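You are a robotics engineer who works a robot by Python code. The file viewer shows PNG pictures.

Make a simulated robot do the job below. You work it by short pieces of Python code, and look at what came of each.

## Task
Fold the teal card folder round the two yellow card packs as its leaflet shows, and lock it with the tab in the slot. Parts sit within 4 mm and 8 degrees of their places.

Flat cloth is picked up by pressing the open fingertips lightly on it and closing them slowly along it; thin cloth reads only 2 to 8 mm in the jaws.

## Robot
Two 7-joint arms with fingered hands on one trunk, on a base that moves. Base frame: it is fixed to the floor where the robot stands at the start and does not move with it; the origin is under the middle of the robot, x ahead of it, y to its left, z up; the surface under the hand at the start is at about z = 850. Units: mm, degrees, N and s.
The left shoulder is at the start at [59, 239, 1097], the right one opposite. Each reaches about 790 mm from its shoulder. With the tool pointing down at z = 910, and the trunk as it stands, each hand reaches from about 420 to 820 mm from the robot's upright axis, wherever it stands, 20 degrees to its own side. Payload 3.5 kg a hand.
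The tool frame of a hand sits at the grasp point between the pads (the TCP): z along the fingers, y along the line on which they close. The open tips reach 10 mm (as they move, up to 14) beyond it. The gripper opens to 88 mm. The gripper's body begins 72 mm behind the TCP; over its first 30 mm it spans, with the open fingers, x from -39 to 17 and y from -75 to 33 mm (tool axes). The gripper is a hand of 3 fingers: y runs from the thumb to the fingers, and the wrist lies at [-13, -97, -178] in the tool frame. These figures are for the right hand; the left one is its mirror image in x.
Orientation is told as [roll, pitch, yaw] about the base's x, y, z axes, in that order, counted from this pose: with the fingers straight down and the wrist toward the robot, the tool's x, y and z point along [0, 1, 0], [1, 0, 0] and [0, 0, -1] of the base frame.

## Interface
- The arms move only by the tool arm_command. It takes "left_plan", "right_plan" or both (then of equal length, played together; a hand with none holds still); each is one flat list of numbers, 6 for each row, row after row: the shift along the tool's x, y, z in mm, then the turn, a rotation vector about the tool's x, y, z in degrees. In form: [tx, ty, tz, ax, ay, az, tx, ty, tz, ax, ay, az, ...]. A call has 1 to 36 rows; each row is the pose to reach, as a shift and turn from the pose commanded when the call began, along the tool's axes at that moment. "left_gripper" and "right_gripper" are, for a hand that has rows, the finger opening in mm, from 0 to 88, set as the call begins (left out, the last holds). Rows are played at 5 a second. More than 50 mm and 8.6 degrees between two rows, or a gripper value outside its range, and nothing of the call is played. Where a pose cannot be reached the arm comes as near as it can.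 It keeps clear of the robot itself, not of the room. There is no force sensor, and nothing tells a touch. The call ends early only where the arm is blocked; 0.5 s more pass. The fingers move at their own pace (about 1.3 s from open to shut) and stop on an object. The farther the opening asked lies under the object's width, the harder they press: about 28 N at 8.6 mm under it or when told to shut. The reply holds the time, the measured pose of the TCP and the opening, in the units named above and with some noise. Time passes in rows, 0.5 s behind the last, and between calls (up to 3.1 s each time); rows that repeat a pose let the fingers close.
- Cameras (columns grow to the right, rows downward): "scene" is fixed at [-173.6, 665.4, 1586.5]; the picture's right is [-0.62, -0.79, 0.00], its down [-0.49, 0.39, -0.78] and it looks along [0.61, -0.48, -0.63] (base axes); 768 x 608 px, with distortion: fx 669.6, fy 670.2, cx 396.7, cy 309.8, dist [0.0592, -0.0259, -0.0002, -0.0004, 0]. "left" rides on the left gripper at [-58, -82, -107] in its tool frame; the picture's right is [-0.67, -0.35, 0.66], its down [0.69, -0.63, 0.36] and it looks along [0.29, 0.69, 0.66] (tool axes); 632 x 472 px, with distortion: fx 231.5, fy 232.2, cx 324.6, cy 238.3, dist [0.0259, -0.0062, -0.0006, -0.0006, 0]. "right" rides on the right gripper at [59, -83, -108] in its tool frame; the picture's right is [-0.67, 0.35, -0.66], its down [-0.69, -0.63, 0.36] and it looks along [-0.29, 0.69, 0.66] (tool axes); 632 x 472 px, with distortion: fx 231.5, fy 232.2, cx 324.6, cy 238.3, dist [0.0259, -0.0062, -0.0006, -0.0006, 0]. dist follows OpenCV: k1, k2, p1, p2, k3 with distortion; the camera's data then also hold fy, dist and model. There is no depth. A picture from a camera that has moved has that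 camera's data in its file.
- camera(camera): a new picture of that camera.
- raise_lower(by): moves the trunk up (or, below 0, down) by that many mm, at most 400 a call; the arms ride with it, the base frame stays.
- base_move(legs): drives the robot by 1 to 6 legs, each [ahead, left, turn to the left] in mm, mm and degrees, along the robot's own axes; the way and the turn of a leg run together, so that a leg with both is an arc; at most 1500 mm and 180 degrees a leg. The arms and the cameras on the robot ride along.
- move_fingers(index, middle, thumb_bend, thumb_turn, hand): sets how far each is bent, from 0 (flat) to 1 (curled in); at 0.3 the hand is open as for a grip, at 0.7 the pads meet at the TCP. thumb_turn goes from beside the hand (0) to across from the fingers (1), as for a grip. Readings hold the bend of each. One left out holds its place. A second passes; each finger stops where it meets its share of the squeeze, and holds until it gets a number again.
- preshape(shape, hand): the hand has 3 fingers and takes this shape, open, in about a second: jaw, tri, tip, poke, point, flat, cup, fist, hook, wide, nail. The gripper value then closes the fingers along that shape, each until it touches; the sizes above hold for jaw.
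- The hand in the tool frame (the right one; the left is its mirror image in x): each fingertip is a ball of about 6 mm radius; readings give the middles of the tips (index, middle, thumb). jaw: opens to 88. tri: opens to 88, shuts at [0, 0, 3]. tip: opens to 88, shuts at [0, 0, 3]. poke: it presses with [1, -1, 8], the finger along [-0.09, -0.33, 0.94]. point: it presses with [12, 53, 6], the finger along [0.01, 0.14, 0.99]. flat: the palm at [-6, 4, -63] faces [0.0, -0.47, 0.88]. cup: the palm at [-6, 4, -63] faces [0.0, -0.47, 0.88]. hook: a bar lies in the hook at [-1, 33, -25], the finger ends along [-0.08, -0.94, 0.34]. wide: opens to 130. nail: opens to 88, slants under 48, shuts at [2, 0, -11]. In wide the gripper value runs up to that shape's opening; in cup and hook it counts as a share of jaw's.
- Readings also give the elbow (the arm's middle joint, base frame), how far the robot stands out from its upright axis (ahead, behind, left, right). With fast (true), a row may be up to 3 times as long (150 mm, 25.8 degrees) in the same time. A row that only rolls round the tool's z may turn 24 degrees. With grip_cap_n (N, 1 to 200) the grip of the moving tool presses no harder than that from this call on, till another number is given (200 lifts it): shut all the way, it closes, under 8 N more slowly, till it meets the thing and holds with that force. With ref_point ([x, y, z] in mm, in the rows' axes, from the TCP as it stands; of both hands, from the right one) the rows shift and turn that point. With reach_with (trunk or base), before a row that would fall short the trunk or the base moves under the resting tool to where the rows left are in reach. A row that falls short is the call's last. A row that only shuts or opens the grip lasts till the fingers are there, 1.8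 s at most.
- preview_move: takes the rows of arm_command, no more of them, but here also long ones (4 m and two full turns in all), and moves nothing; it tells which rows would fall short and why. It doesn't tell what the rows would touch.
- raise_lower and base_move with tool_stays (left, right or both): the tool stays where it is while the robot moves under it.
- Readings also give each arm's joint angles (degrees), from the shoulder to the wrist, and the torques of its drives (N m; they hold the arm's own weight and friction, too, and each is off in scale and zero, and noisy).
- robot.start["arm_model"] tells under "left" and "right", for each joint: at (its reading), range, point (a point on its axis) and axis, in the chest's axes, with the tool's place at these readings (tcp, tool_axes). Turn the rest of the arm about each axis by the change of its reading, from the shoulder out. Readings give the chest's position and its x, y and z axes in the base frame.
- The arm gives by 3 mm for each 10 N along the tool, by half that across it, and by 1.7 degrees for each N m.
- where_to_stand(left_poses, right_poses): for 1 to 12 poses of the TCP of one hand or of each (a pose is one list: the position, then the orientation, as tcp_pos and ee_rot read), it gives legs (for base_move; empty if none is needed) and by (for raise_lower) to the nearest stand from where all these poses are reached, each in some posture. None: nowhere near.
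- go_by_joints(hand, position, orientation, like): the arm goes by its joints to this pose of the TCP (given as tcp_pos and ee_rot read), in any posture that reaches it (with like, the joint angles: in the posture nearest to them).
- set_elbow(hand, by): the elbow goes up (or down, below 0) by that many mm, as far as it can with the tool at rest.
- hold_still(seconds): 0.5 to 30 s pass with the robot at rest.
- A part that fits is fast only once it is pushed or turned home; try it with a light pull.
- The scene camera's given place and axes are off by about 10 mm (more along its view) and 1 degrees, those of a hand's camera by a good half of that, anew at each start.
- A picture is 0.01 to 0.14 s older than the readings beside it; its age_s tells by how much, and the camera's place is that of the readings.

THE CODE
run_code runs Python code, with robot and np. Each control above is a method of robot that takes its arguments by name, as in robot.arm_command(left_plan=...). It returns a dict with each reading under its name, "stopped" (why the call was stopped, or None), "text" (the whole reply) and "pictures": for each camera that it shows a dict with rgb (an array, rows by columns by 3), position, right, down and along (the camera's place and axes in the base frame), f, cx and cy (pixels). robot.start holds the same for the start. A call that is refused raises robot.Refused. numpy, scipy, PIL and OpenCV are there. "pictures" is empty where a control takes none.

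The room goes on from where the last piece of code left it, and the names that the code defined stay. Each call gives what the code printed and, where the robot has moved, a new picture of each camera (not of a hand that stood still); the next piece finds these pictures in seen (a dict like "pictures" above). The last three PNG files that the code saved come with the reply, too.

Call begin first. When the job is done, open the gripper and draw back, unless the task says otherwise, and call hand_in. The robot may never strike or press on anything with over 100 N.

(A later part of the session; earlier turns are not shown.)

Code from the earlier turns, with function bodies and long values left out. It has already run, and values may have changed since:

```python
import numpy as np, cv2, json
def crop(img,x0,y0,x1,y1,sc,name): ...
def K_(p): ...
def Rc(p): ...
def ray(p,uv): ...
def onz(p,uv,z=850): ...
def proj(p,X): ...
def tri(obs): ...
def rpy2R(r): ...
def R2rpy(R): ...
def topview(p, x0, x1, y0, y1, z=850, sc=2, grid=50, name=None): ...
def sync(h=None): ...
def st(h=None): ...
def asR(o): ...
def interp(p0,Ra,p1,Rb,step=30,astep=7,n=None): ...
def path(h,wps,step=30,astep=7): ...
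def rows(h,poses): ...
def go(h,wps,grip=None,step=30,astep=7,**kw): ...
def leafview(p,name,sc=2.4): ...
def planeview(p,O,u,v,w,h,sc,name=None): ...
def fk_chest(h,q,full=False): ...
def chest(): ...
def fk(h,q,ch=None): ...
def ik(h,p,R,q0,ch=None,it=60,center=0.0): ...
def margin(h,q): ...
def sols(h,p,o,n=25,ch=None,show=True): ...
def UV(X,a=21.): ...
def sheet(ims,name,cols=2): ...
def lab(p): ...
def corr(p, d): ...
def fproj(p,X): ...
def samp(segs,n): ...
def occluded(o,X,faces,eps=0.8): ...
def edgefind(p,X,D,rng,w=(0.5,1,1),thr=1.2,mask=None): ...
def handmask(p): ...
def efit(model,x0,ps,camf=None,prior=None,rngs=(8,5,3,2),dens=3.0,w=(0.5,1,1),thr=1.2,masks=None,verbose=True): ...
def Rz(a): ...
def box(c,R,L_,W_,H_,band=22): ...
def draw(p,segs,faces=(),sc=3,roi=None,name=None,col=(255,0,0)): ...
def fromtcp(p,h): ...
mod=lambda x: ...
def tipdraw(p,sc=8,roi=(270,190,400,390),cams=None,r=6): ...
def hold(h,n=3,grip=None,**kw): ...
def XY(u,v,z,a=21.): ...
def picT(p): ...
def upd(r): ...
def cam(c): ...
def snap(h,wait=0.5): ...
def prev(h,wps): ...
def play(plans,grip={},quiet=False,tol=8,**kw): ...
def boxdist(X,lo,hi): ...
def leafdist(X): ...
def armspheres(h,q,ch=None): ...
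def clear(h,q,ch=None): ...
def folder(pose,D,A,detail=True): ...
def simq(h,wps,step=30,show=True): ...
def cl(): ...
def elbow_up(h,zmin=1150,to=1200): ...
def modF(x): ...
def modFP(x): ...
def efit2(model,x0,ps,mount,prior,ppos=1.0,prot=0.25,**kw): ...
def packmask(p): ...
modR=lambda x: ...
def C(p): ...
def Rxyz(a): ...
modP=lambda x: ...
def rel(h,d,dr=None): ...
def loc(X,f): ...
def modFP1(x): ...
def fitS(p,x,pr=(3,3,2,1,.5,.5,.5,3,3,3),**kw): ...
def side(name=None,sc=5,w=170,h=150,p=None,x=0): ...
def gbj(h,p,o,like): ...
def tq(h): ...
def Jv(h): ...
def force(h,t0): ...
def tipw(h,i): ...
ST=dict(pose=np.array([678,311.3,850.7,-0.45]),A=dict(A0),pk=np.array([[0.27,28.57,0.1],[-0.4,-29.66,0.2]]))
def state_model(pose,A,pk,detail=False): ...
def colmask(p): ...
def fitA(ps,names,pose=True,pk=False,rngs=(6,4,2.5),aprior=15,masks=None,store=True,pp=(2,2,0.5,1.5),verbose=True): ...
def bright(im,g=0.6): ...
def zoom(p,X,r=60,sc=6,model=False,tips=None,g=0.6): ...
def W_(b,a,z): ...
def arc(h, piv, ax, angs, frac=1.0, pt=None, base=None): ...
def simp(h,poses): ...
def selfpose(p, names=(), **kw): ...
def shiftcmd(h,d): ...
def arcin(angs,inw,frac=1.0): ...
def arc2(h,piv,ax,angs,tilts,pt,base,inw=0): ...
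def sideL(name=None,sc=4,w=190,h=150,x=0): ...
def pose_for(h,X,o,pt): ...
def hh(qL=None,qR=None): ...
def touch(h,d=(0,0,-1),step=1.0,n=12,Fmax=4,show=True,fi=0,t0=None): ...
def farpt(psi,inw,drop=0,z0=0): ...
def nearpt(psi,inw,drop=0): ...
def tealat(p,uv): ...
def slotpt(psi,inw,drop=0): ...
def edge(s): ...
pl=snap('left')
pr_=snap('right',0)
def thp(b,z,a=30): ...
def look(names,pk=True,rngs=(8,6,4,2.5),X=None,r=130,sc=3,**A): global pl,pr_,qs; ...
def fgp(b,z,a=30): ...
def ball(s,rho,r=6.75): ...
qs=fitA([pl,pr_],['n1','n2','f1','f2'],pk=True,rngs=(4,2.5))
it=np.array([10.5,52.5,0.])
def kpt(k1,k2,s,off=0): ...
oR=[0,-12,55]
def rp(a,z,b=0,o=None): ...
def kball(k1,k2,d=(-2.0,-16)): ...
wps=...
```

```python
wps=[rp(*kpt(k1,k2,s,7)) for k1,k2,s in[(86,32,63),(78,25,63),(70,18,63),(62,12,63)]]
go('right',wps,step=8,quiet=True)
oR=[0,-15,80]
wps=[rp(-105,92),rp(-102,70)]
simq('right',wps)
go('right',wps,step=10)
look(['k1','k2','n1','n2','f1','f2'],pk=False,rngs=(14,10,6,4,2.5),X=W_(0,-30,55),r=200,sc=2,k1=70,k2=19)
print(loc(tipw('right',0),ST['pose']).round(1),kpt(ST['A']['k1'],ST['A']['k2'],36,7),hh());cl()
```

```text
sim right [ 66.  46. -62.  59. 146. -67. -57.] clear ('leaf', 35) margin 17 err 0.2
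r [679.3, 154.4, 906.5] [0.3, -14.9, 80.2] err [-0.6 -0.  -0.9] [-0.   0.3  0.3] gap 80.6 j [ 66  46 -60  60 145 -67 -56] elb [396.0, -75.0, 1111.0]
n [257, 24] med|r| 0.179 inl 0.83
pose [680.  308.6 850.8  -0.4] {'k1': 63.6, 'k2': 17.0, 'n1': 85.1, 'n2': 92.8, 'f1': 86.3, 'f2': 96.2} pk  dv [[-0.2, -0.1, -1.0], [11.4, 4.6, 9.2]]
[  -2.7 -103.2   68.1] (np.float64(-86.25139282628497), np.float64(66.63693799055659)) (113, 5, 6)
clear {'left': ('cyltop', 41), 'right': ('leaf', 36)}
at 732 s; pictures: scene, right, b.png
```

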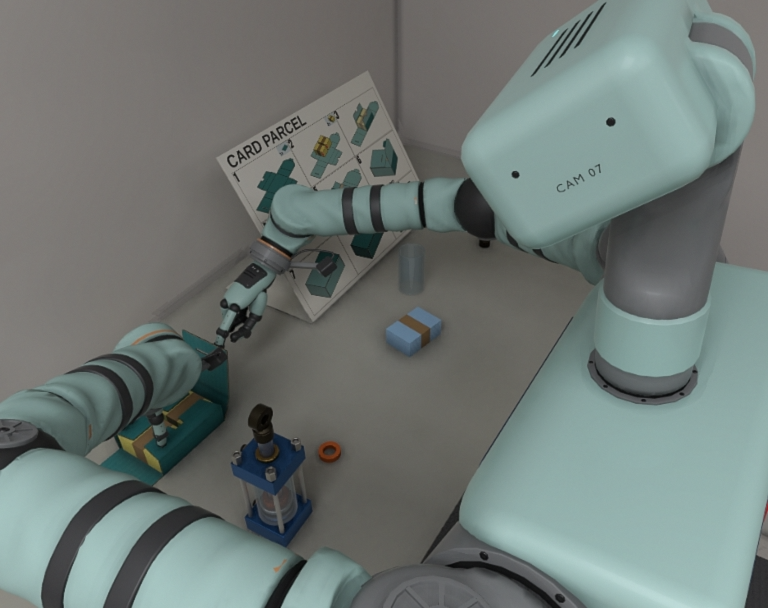

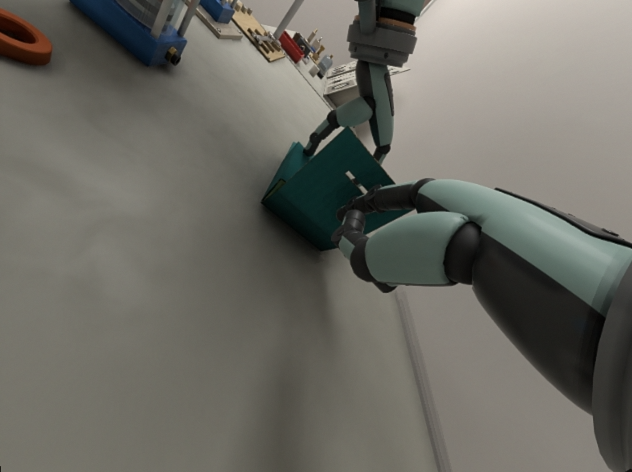

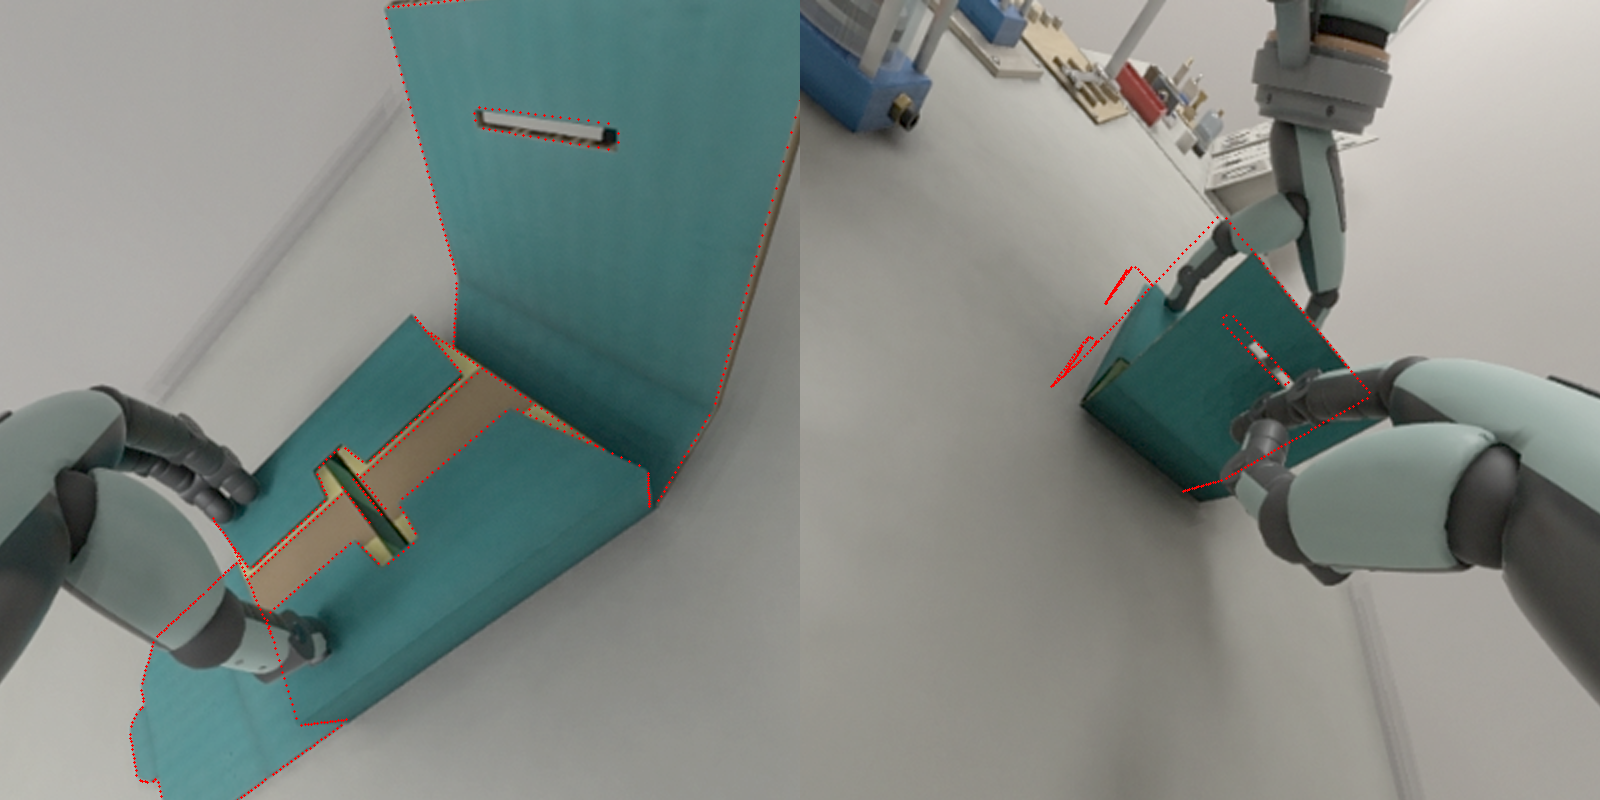

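```python
def sroll(k1,k2,s0=38): return s0-6*np.radians(k1+k2-80.6)
seqk=[(63.6,17),(70,22),(80,28),(88,34),(91,42),(91,52),(89,62),(86,72),(84,81)]
wps=[rp(*kpt(k1,k2,sroll(k1,k2),7.0+(2 if i==0 else 0))) for i,(k1,k2) in enumerate(seqk)]
simq('right',wps)
go('right',wps,step=4)
look(['k1','k2','n1','n2','f1','f2'],pk=False,rngs=(10,6,4,2.5),X=W_(0,-10,35),r=150,sc=3,k1=84,k2=81)
print(loc(tipw('right',0),ST['pose']).round(1),kpt(ST['A']['k1'],ST['A']['k2'],79.3),hh(),[loc(tipw('left',i),ST['pose']).round(1).tolist() for i in range(3)]);cl()
```

```text
sim right [ 67.  38. -63.  57. 139. -60. -55.] clear ('leaf', 40) margin 20 err 0.2
r [682.4, 223.3, 887.5] [0.2, -14.9, 80.1] err [1.1 1.4 0.1] [-0.1  0.2  0.2] gap 0.2 j [ 67  38 -61  57 138 -61 -54] elb [413.0, -37.0, 1094.0]
n [143, 97] med|r| 0.132 inl 0.87
pose [680.9 308.2 850.8  -0.4] {'k1': 93.6, 'k2': 64.8, 'n1': 84.6, 'n2': 93.4, 'f1': 87.8, 'f2': 93.5} pk  dv [[-0.0, -0.4, -0.3], [-0.4, -0.3, 0.3]]
[ -0.3 -33.3  50.7] (np.float64(18.502303022428805), np.float64(65.13495676942267)) (71, 5, 6) [[31.3, 30.2, 39.6], [33.2, 44.3, 40.5], [-31.3, 35.3, 41.5]]
clear {'left': ('cyltop', 41), 'right': ('leaf', 53)}
at 738 s; pictures: scene, right, b.png
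```

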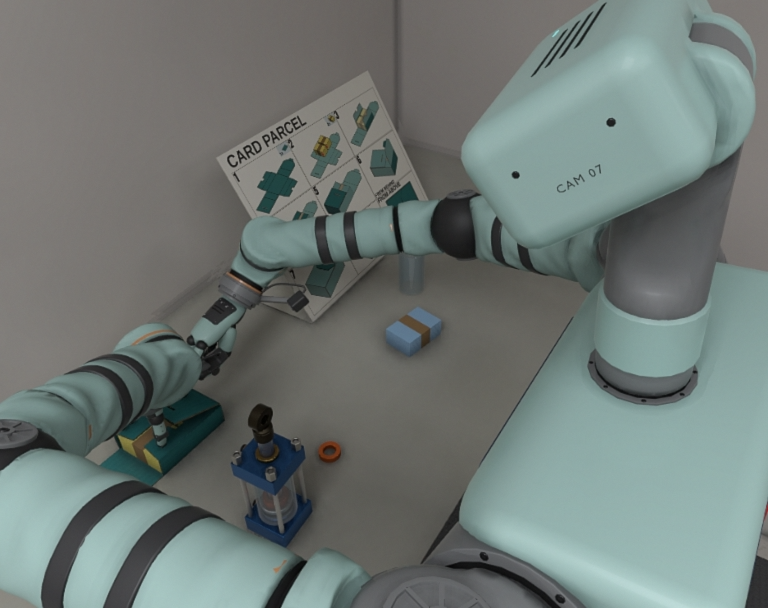

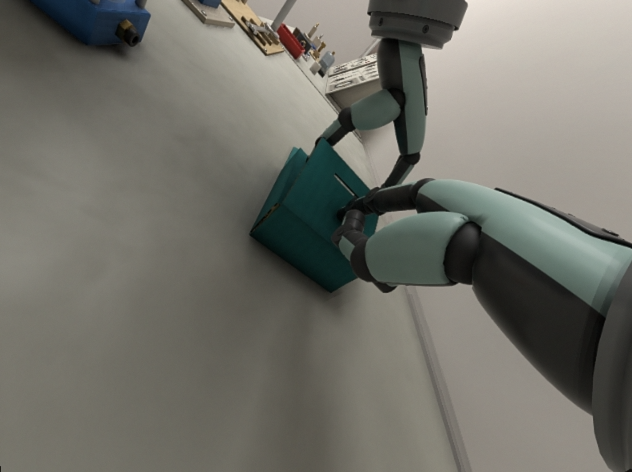

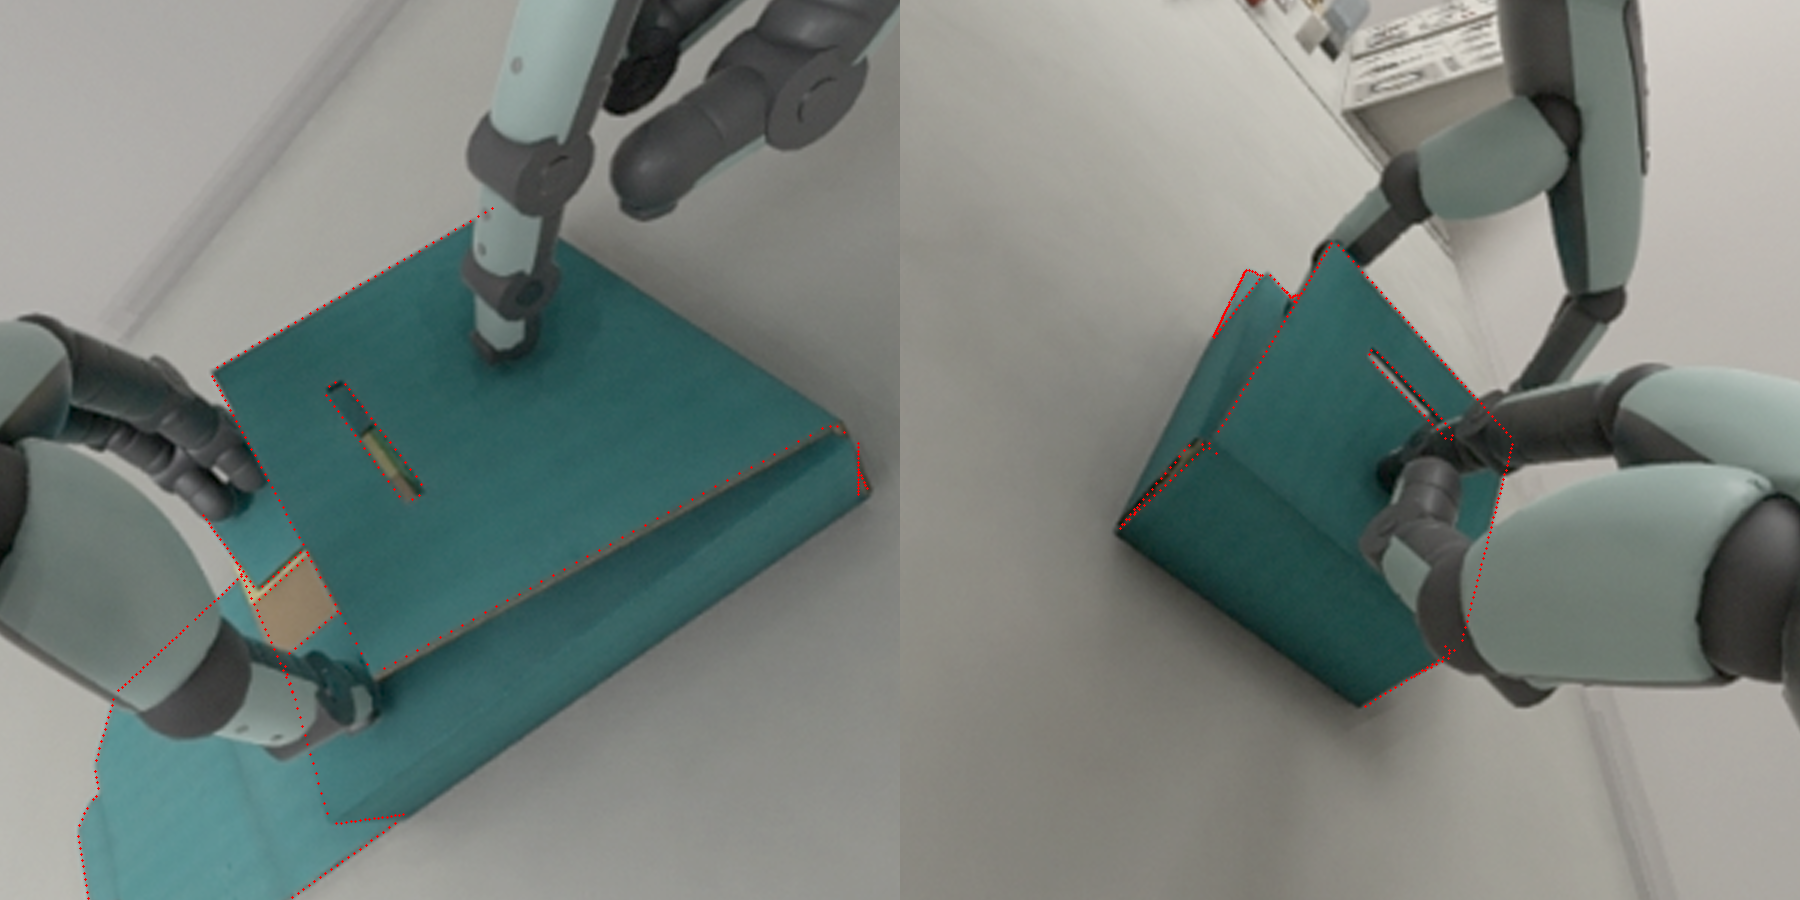

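```python
t0R=tq('right')
oR=[0,-24,72]
wps=[rp(-34,50.2),rp(-35.5,47),rp(-39,45)]
simq('right',wps)
go('right',wps,step=1.5,astep=2.5)
look(['k1','k2','n1','n2','f1','f2'],pk=False,rngs=(10,6,4,2.5),X=W_(0,-10,35),r=150,sc=3,k1=87,k2=84)
print(loc(tipw('right',0),ST['pose']).round(1),kpt(ST['A']['k1'],ST['A']['k2'],79.3),hh(),[loc(tipw('left',i),ST['pose']).round(1).tolist() for i in range(3)]);cl()
```

```text
sim right [ 58.  40. -56.  65. 137. -48. -59.] clear ('leaf', 49) margin 27 err 0.0
r [675.5, 220.7, 874.6] [0.1, -24.1, 72.2] err [-0.3  0.4  0.1] [0.1 0.1 0.2] gap 0.0 j [ 57  40 -56  65 136 -49 -59] elb [387.0, -64.0, 1058.0]
n [147, 109] med|r| 0.165 inl 0.89
pose [680.8 309.  850.9  -0.3] {'k1': 92.7, 'k2': 74.4, 'n1': 84.6, 'n2': 93.6, 'f1': 87.4, 'f2': 94.5} pk  dv [[0.1, -0.0, -0.1], [-0.1, 0.3, 0.1]]
[ -0.9 -37.7  46.9] (np.float64(21.50121004772143), np.float64(53.667121305236066)) (79, 5, 6) [[31.4, 29.3, 39.6], [33.3, 43.4, 40.5], [-31.2, 34.6, 41.5]]
clear {'left': ('cyltop', 41), 'right': ('leaf', 50)}
at 742 s; pictures: scene, right, b.png
```

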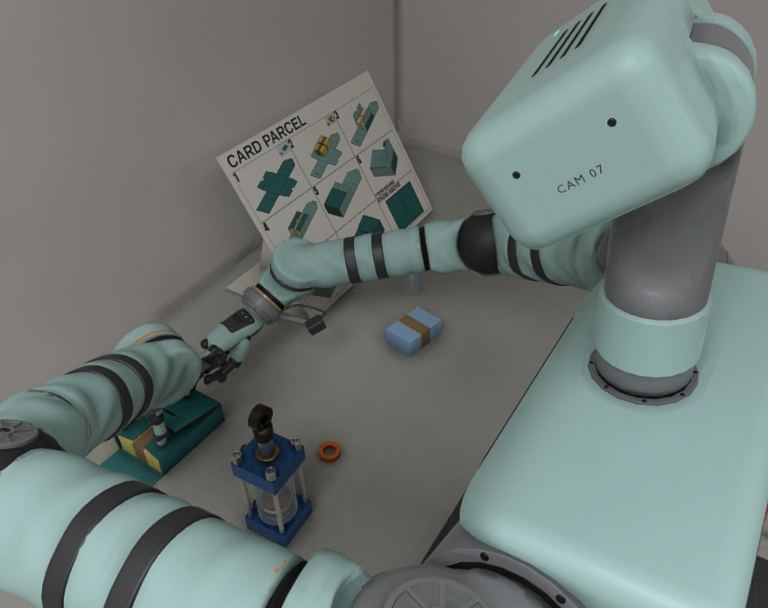

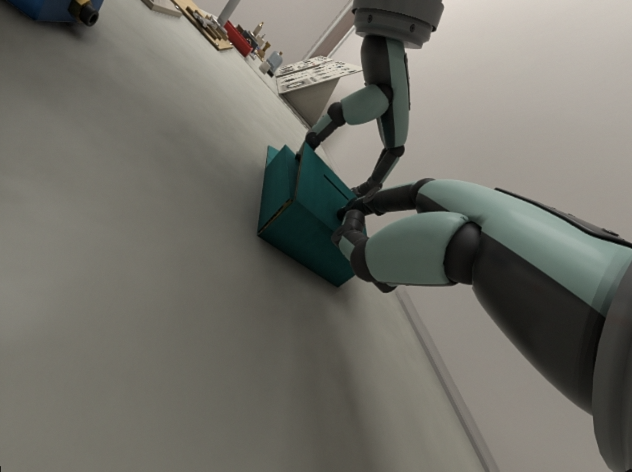

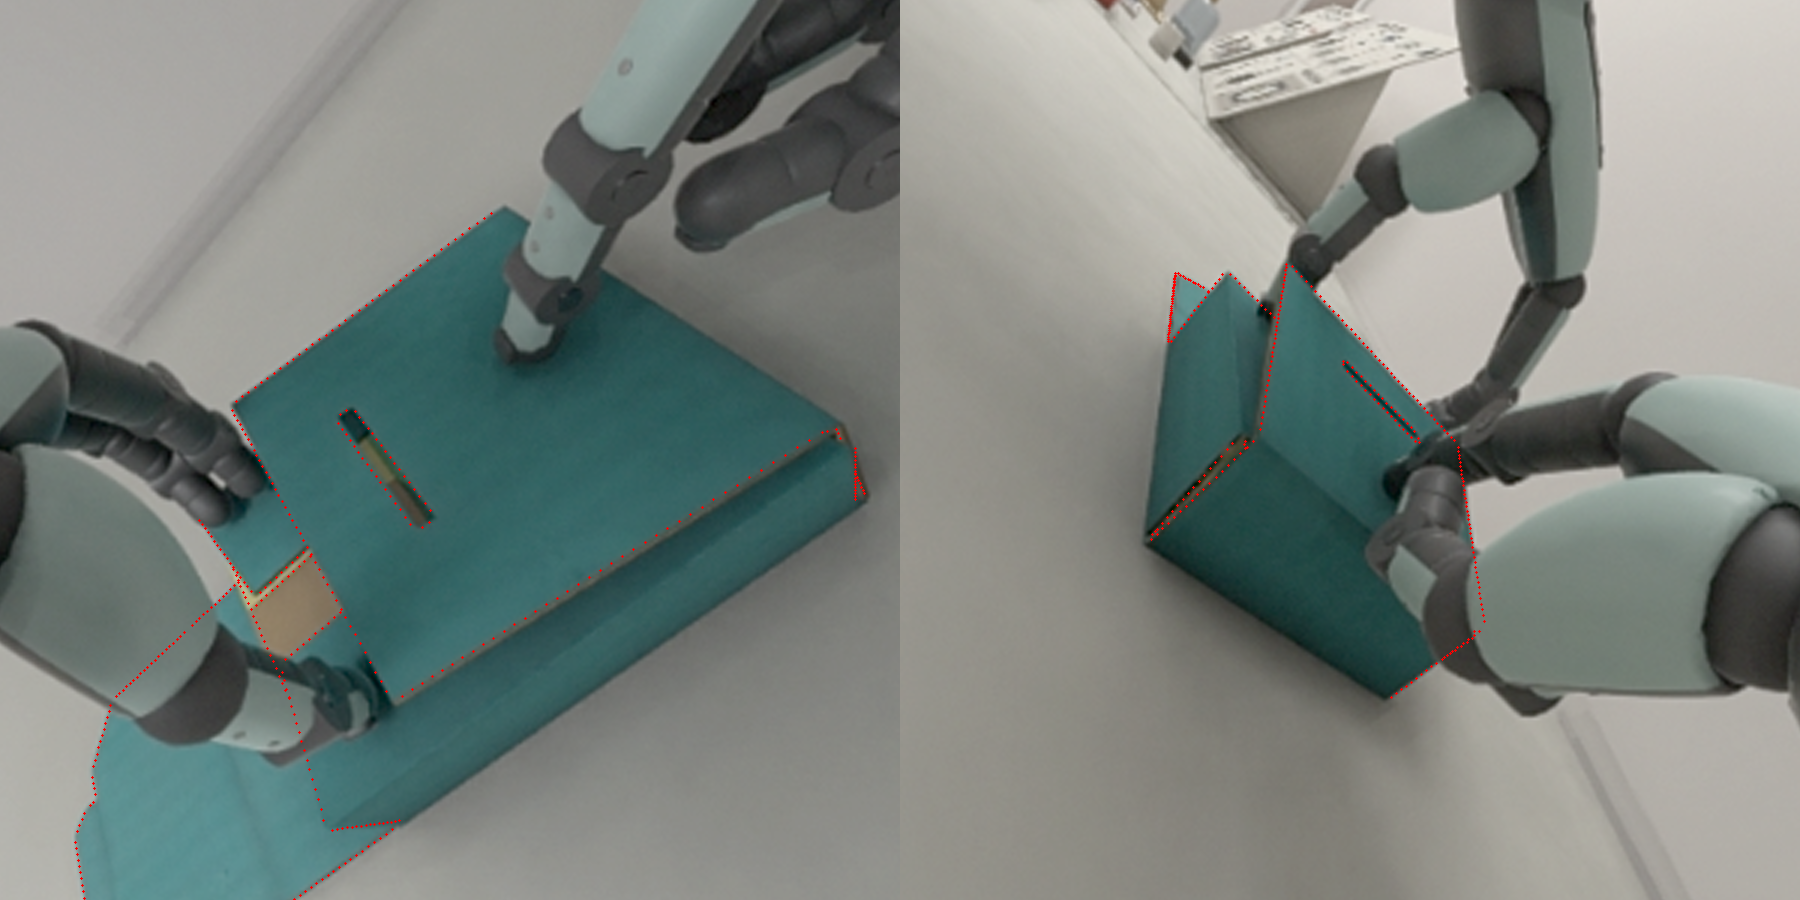

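```python
go('right',[rp(-40,43),rp(-42.5,41.5)],step=1.0)
look(['k1','k2','n1','n2','f1','f2'],pk=False,rngs=(10,6,4,2.5),X=W_(0,-10,35),r=150,sc=3,k1=89,k2=89)
print(loc(tipw('right',0),ST['pose']).round(1),kpt(ST['A']['k1'],ST['A']['k2'],79.3),hh(),force('right',t0R).round(1))
```

```text
r [676.4, 217.5, 870.9] [0.1, -24.1, 72.2] err [ 0.6 -0.1 -0.1] [0.1 0.1 0.2] gap 0.0 j [ 57  40 -55  65 137 -49 -59] elb [387.0, -61.0, 1057.0]
n [148, 106] med|r| 0.178 inl 0.83
pose [681.  304.7 850.8  -1.5] {'k1': 87.4, 'k2': 92.8, 'n1': 89.9, 'n2': 102.6, 'f1': 90.8, 'f2': 86.6} pk  dv [[-0.1, 0.4, -0.4], [0.7, 5.4, 0.1]]
[  0.3 -39.6  41.4] (np.float64(20.14630269564801), np.float64(35.77566090678864)) (82, 5, 6) [0.1 0.3 0.1]
at 744 s; pictures: scene, right, b.png
```

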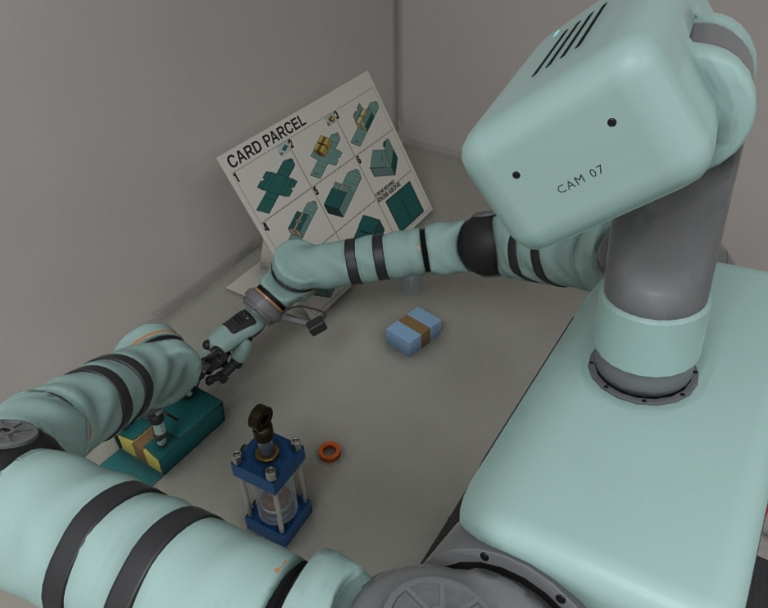

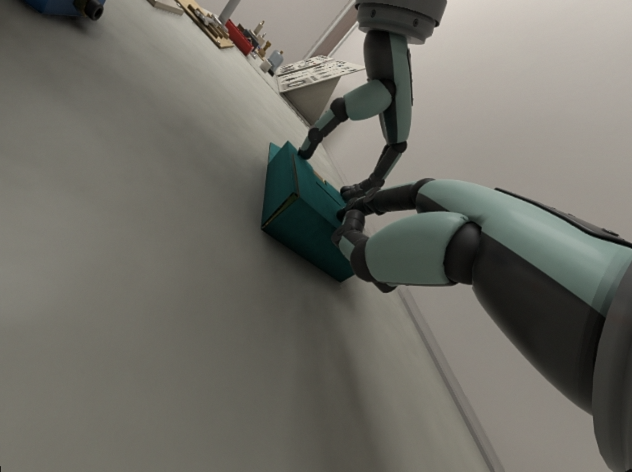

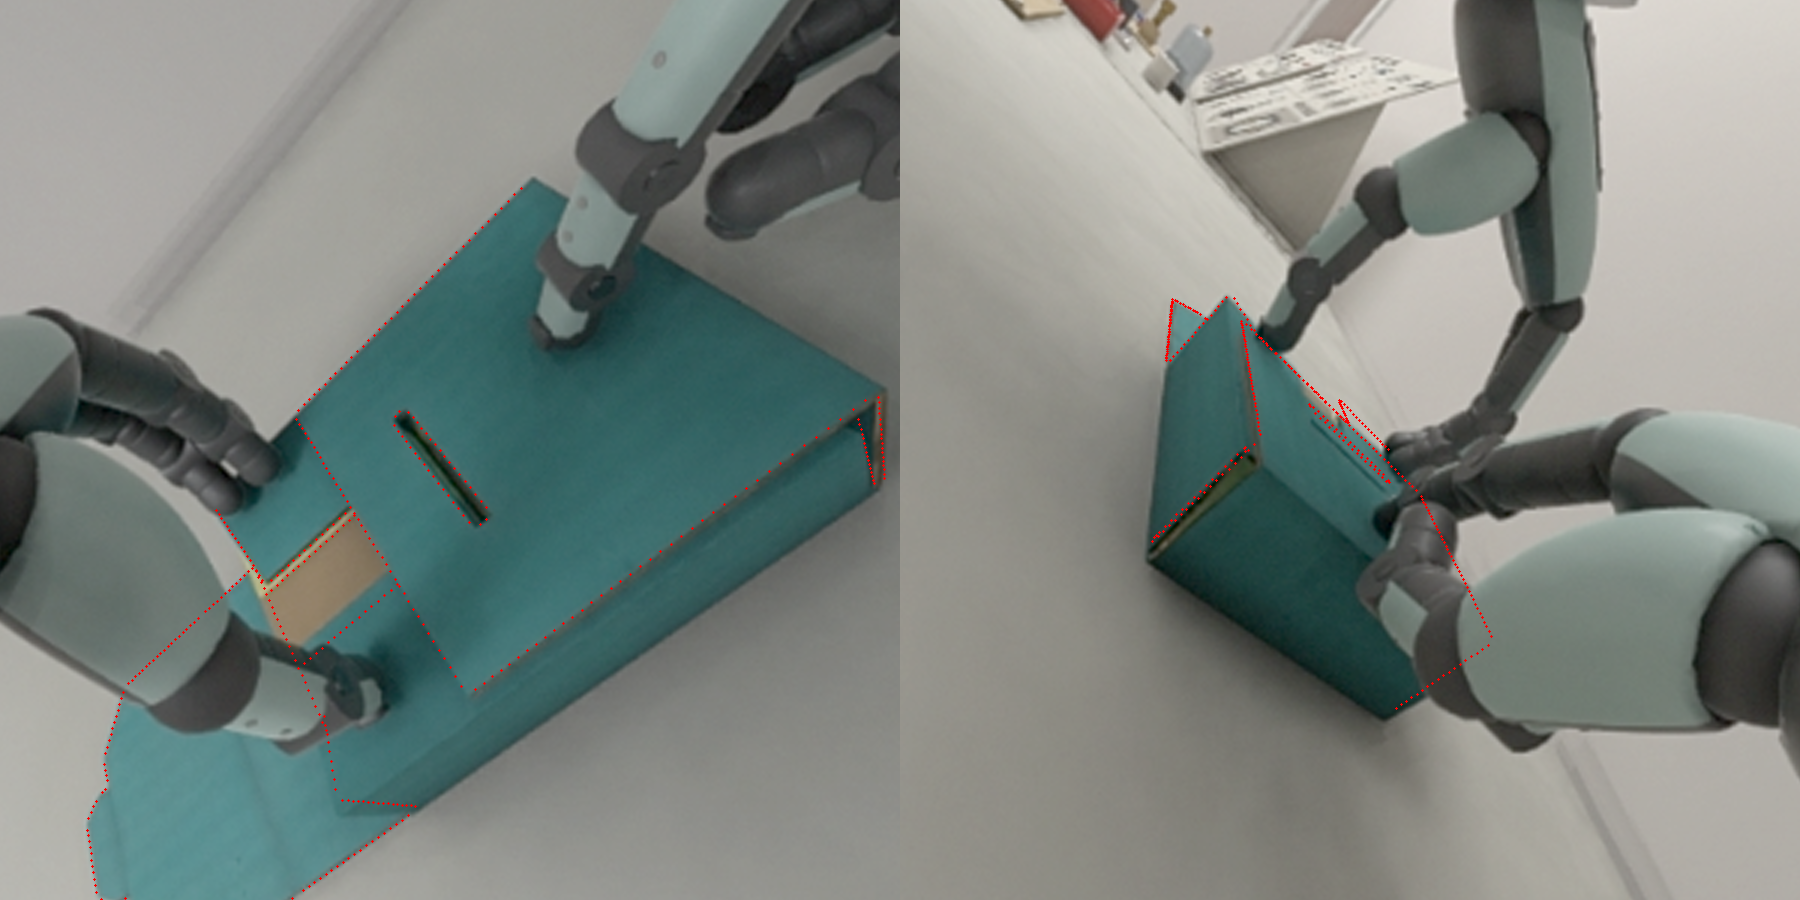

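```python
ST['pose']=np.array([680.8,308.8,850.9,-0.4]);ST['A'].update(n1=84.6,n2=93.6,f1=87.4,f2=94.5,k1=82,k2=98)
def look(names,pk=False,rngs=(8,6,4,2.5),X=None,r=130,sc=3,pose=True,use='lr',pp=(1,1,0.3,0.6),aprior=15,**A):
    global pl,pr_,qs
    ST['A'].update(A)
    pl=snap('left');pr_=snap('right',0)
    ps=[p for p,c in((pl,'l'),(pr_,'r')) if c in use]
    q=fitA(ps,names,pose=pose,pk=pk,rngs=rngs,pp=pp,aprior=aprior)
    for x in q: x['corrected']=True
    qs=[q[0] if 'l' in use else pl,q[-1] if 'r' in use else pr_]
    X=W_(0,0,25) if X is None else X
    sheet([zoom(qs[0],X,r=r,sc=sc,model=True),zoom(qs[1],X,r=r,sc=sc,model=True)],'b.png',2)
q=fitA([pl,pr_],['k1','k2'],pose=False,rngs=(6,4,2.5))
go('right',[rp(-43,40),rp(-48.5,38.3)],step=1.0)
look(['k1','k2'],pose=False,rngs=(8,6,4,2.5),X=W_(0,-10,35),r=150,sc=3,k1=ST['A']['k1']-10,k2=ST['A']['k2']+10)
print(loc(tipw('right',0),ST['pose']).round(1),kpt(ST['A']['k1'],ST['A']['k2'],79.3),hh(),force('right',t0R).round(1))
```

```text
n [161, 124] med|r| 0.206 inl 0.85
pose [680.8 308.8 850.9  -0.4] {'k1': 85.0, 'k2': 95.0} pk  dv [[-0.7, 0.0, -0.5], [1.2, 0.7, -0.1]]
r [676.4, 212.3, 868.2] [0.1, -24.2, 72.2] err [0.8 0.9 0.4] [0.2 0.  0.2] gap 0.0 j [ 56  40 -54  64 137 -50 -60] elb [382.0, -64.0, 1056.0]
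n [161, 122] med|r| 0.198 inl 0.88
pose [680.8 308.8 850.9  -0.4] {'k1': 79.0, 'k2': 99.5} pk  dv [[-0.3, 0.1, -0.3], [0.1, 0.3, -0.1]]
[  0.6 -46.8  41.2] (np.float64(14.897442126259875), np.float64(37.461223655439746)) (87, 5, 6) [1.  2.2 0.7]
at 747 s; pictures: scene, right, b.png
```

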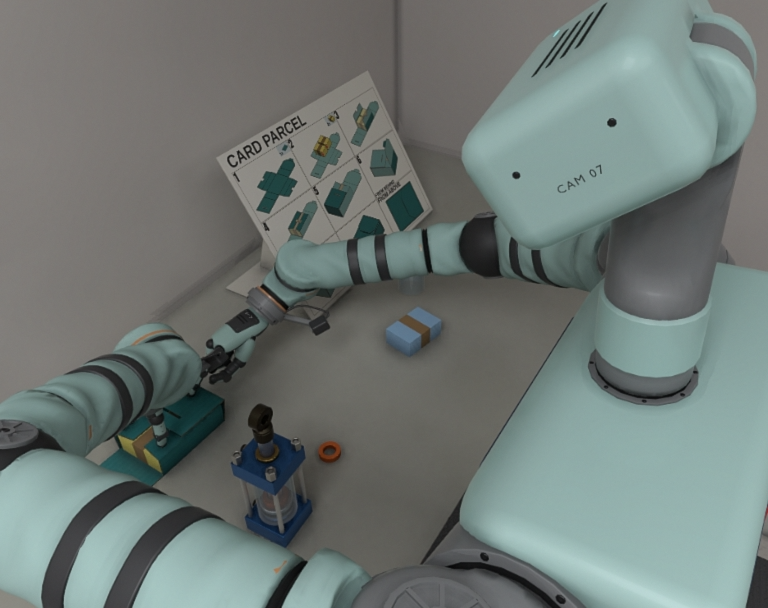

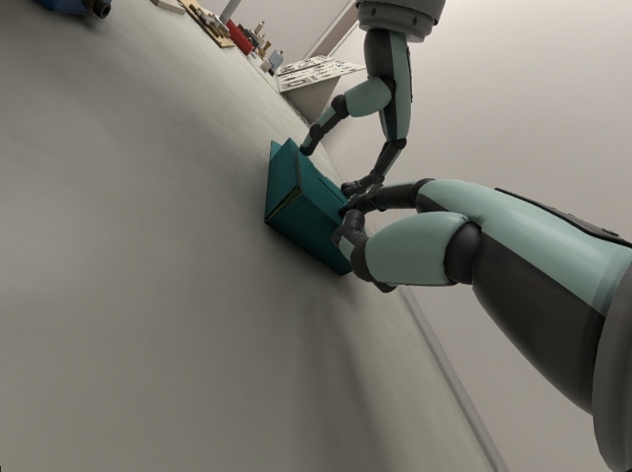

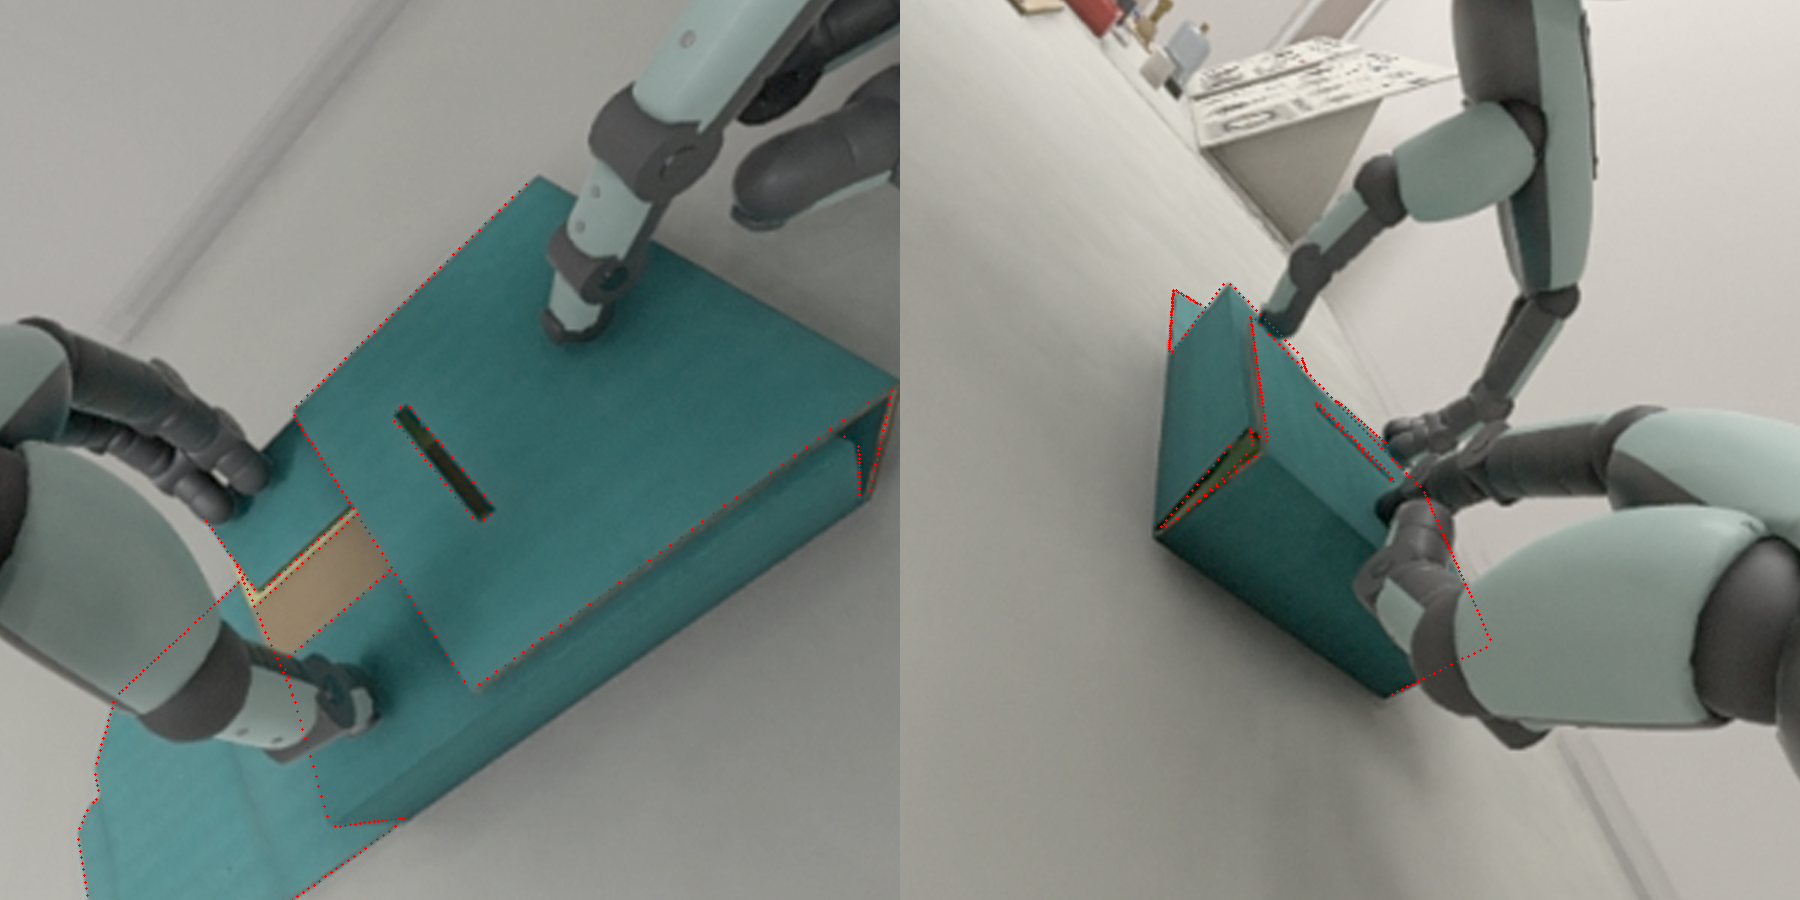

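```python
go('right',[rp(-49,36.5),rp(-53,35)],step=1.0,quiet=True);hold('right',5,quiet=True)
look(['k1','k2'],pose=False,rngs=(8,6,4,2.5),X=W_(0,-10,35),r=150,sc=3,k1=72,k2=106)
print(loc(tipw('right',0),ST['pose']).round(1),force('right',t0R).round(1))
go('right',[rp(-51,40),rp(-52,50),rp(-55,62)],step=3,quiet=True)
look(['k1','k2'],pose=False,rngs=(14,10,6,4,2.5),X=W_(0,-10,35),r=150,sc=3,k1=65,k2=78)
print(loc(tipw('right',0),ST['pose']).round(1))
```

```text
n [166, 119] med|r| 0.202 inl 0.87
pose [680.8 308.8 850.9  -0.4] {'k1': 78.1, 'k2': 99.9} pk  dv [[-0.7, -0.1, -0.6], [0.3, -0.1, -0.4]]
[ -1.8 -49.8  38.3] [0.5 5.6 7.2]
n [179, 105] med|r| 0.177 inl 0.85
pose [680.8 308.8 850.9  -0.4] {'k1': 68.6, 'k2': 78.6} pk  dv [[0.4, 0.9, 0.1], [0.8, -0.8, 0.2]]
[ -0.1 -55.3  61.4]
at 753 s; pictures: scene, right, b.png
```

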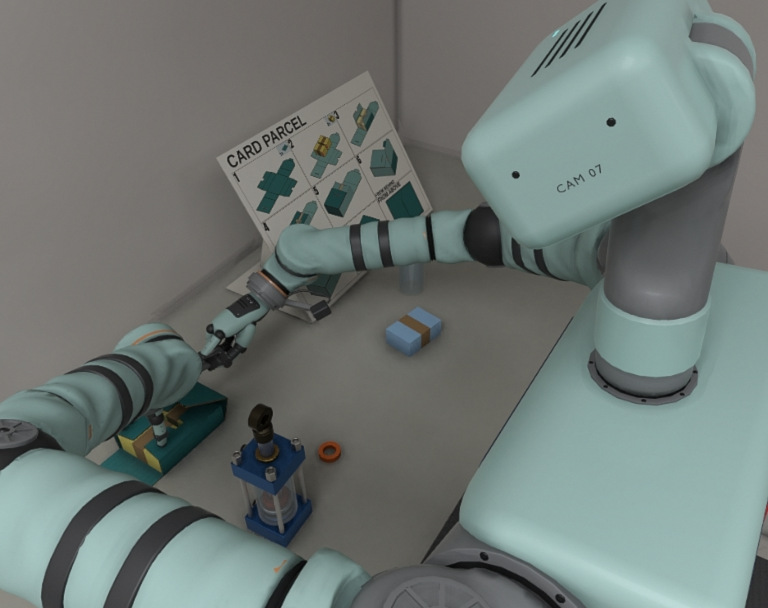

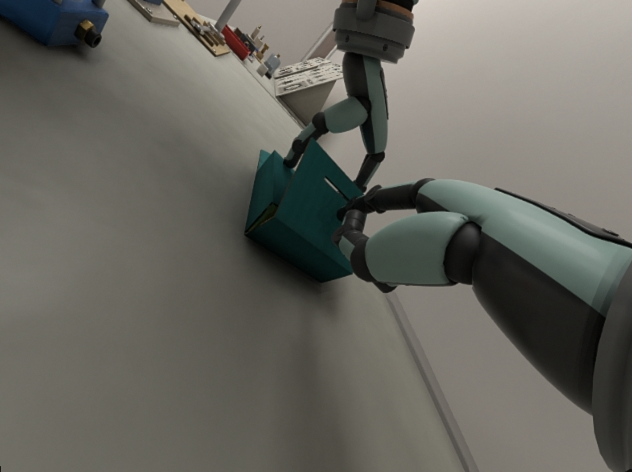

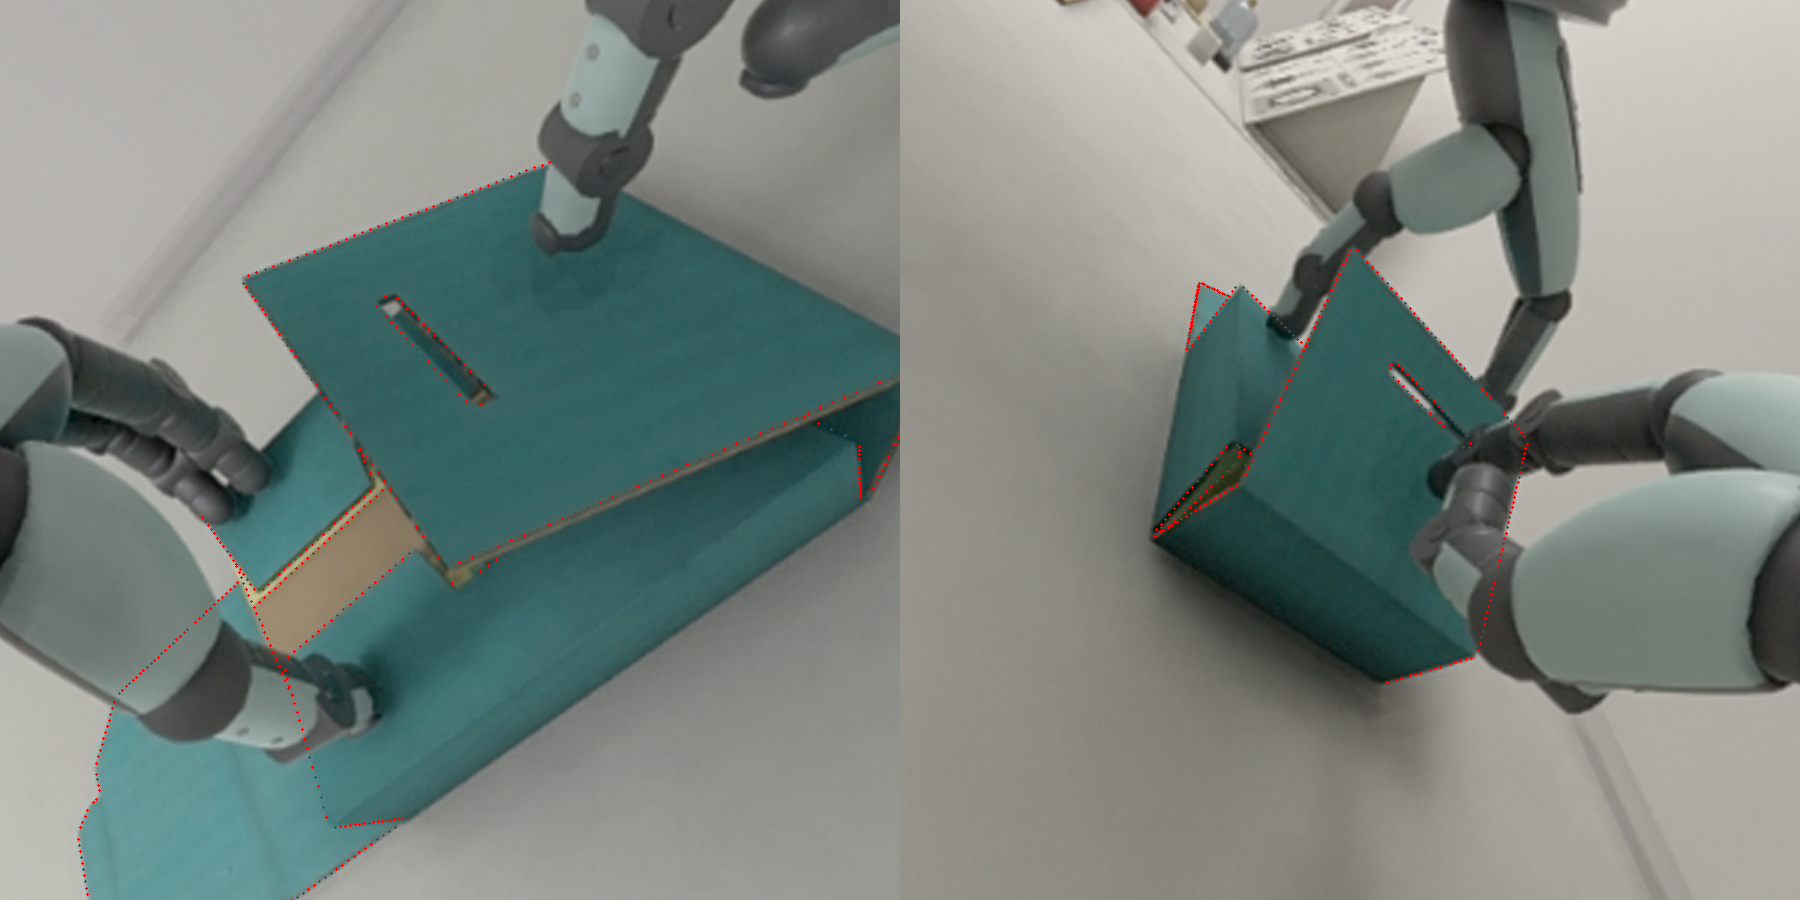

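```python
wps=[rp(*kpt(68.6,78.6,33,14)),rp(*kpt(68.6,78.6,33,7))]+[rp(*kpt(k1,k2,s,6.8)) for k1,k2,s in[(75,83,32),(82,87,31),(86,90,30)]]
go('right',wps[:1],step=5,quiet=True);hold('right',1,quiet=True);t0R=tq('right')
go('right',wps[1:],step=2)
look(['k1','k2'],pose=False,rngs=(10,6,4,2.5),X=W_(0,-10,35),r=150,sc=3,k1=86,k2=90)
print(loc(tipw('right',0),ST['pose']).round(1),kpt(ST['A']['k1'],ST['A']['k2'],79.3),hh(),force('right',t0R).round(1))
```

```text
r [675.6, 228.9, 873.2] [0.2, -24.0, 72.3] err [-0.2 -0.5 -1.1] [0.1 0.2 0.4] gap 0.1 j [ 58  39 -56  64 136 -48 -59] elb [387.0, -56.0, 1062.0]
n [161, 104] med|r| 0.183 inl 0.89
pose [680.8 308.8 850.9  -0.4] {'k1': 84.6, 'k2': 90.7} pk  dv [[-0.2, 1.3, -0.2], [1.9, -0.5, 0.3]]
[ -1.4 -31.1  45. ] (np.float64(18.15400301738879), np.float64(42.34385616923979)) (73, 5, 6) [-0.1 -1.2  1.3]
at 759 s; pictures: scene, right, b.png
```

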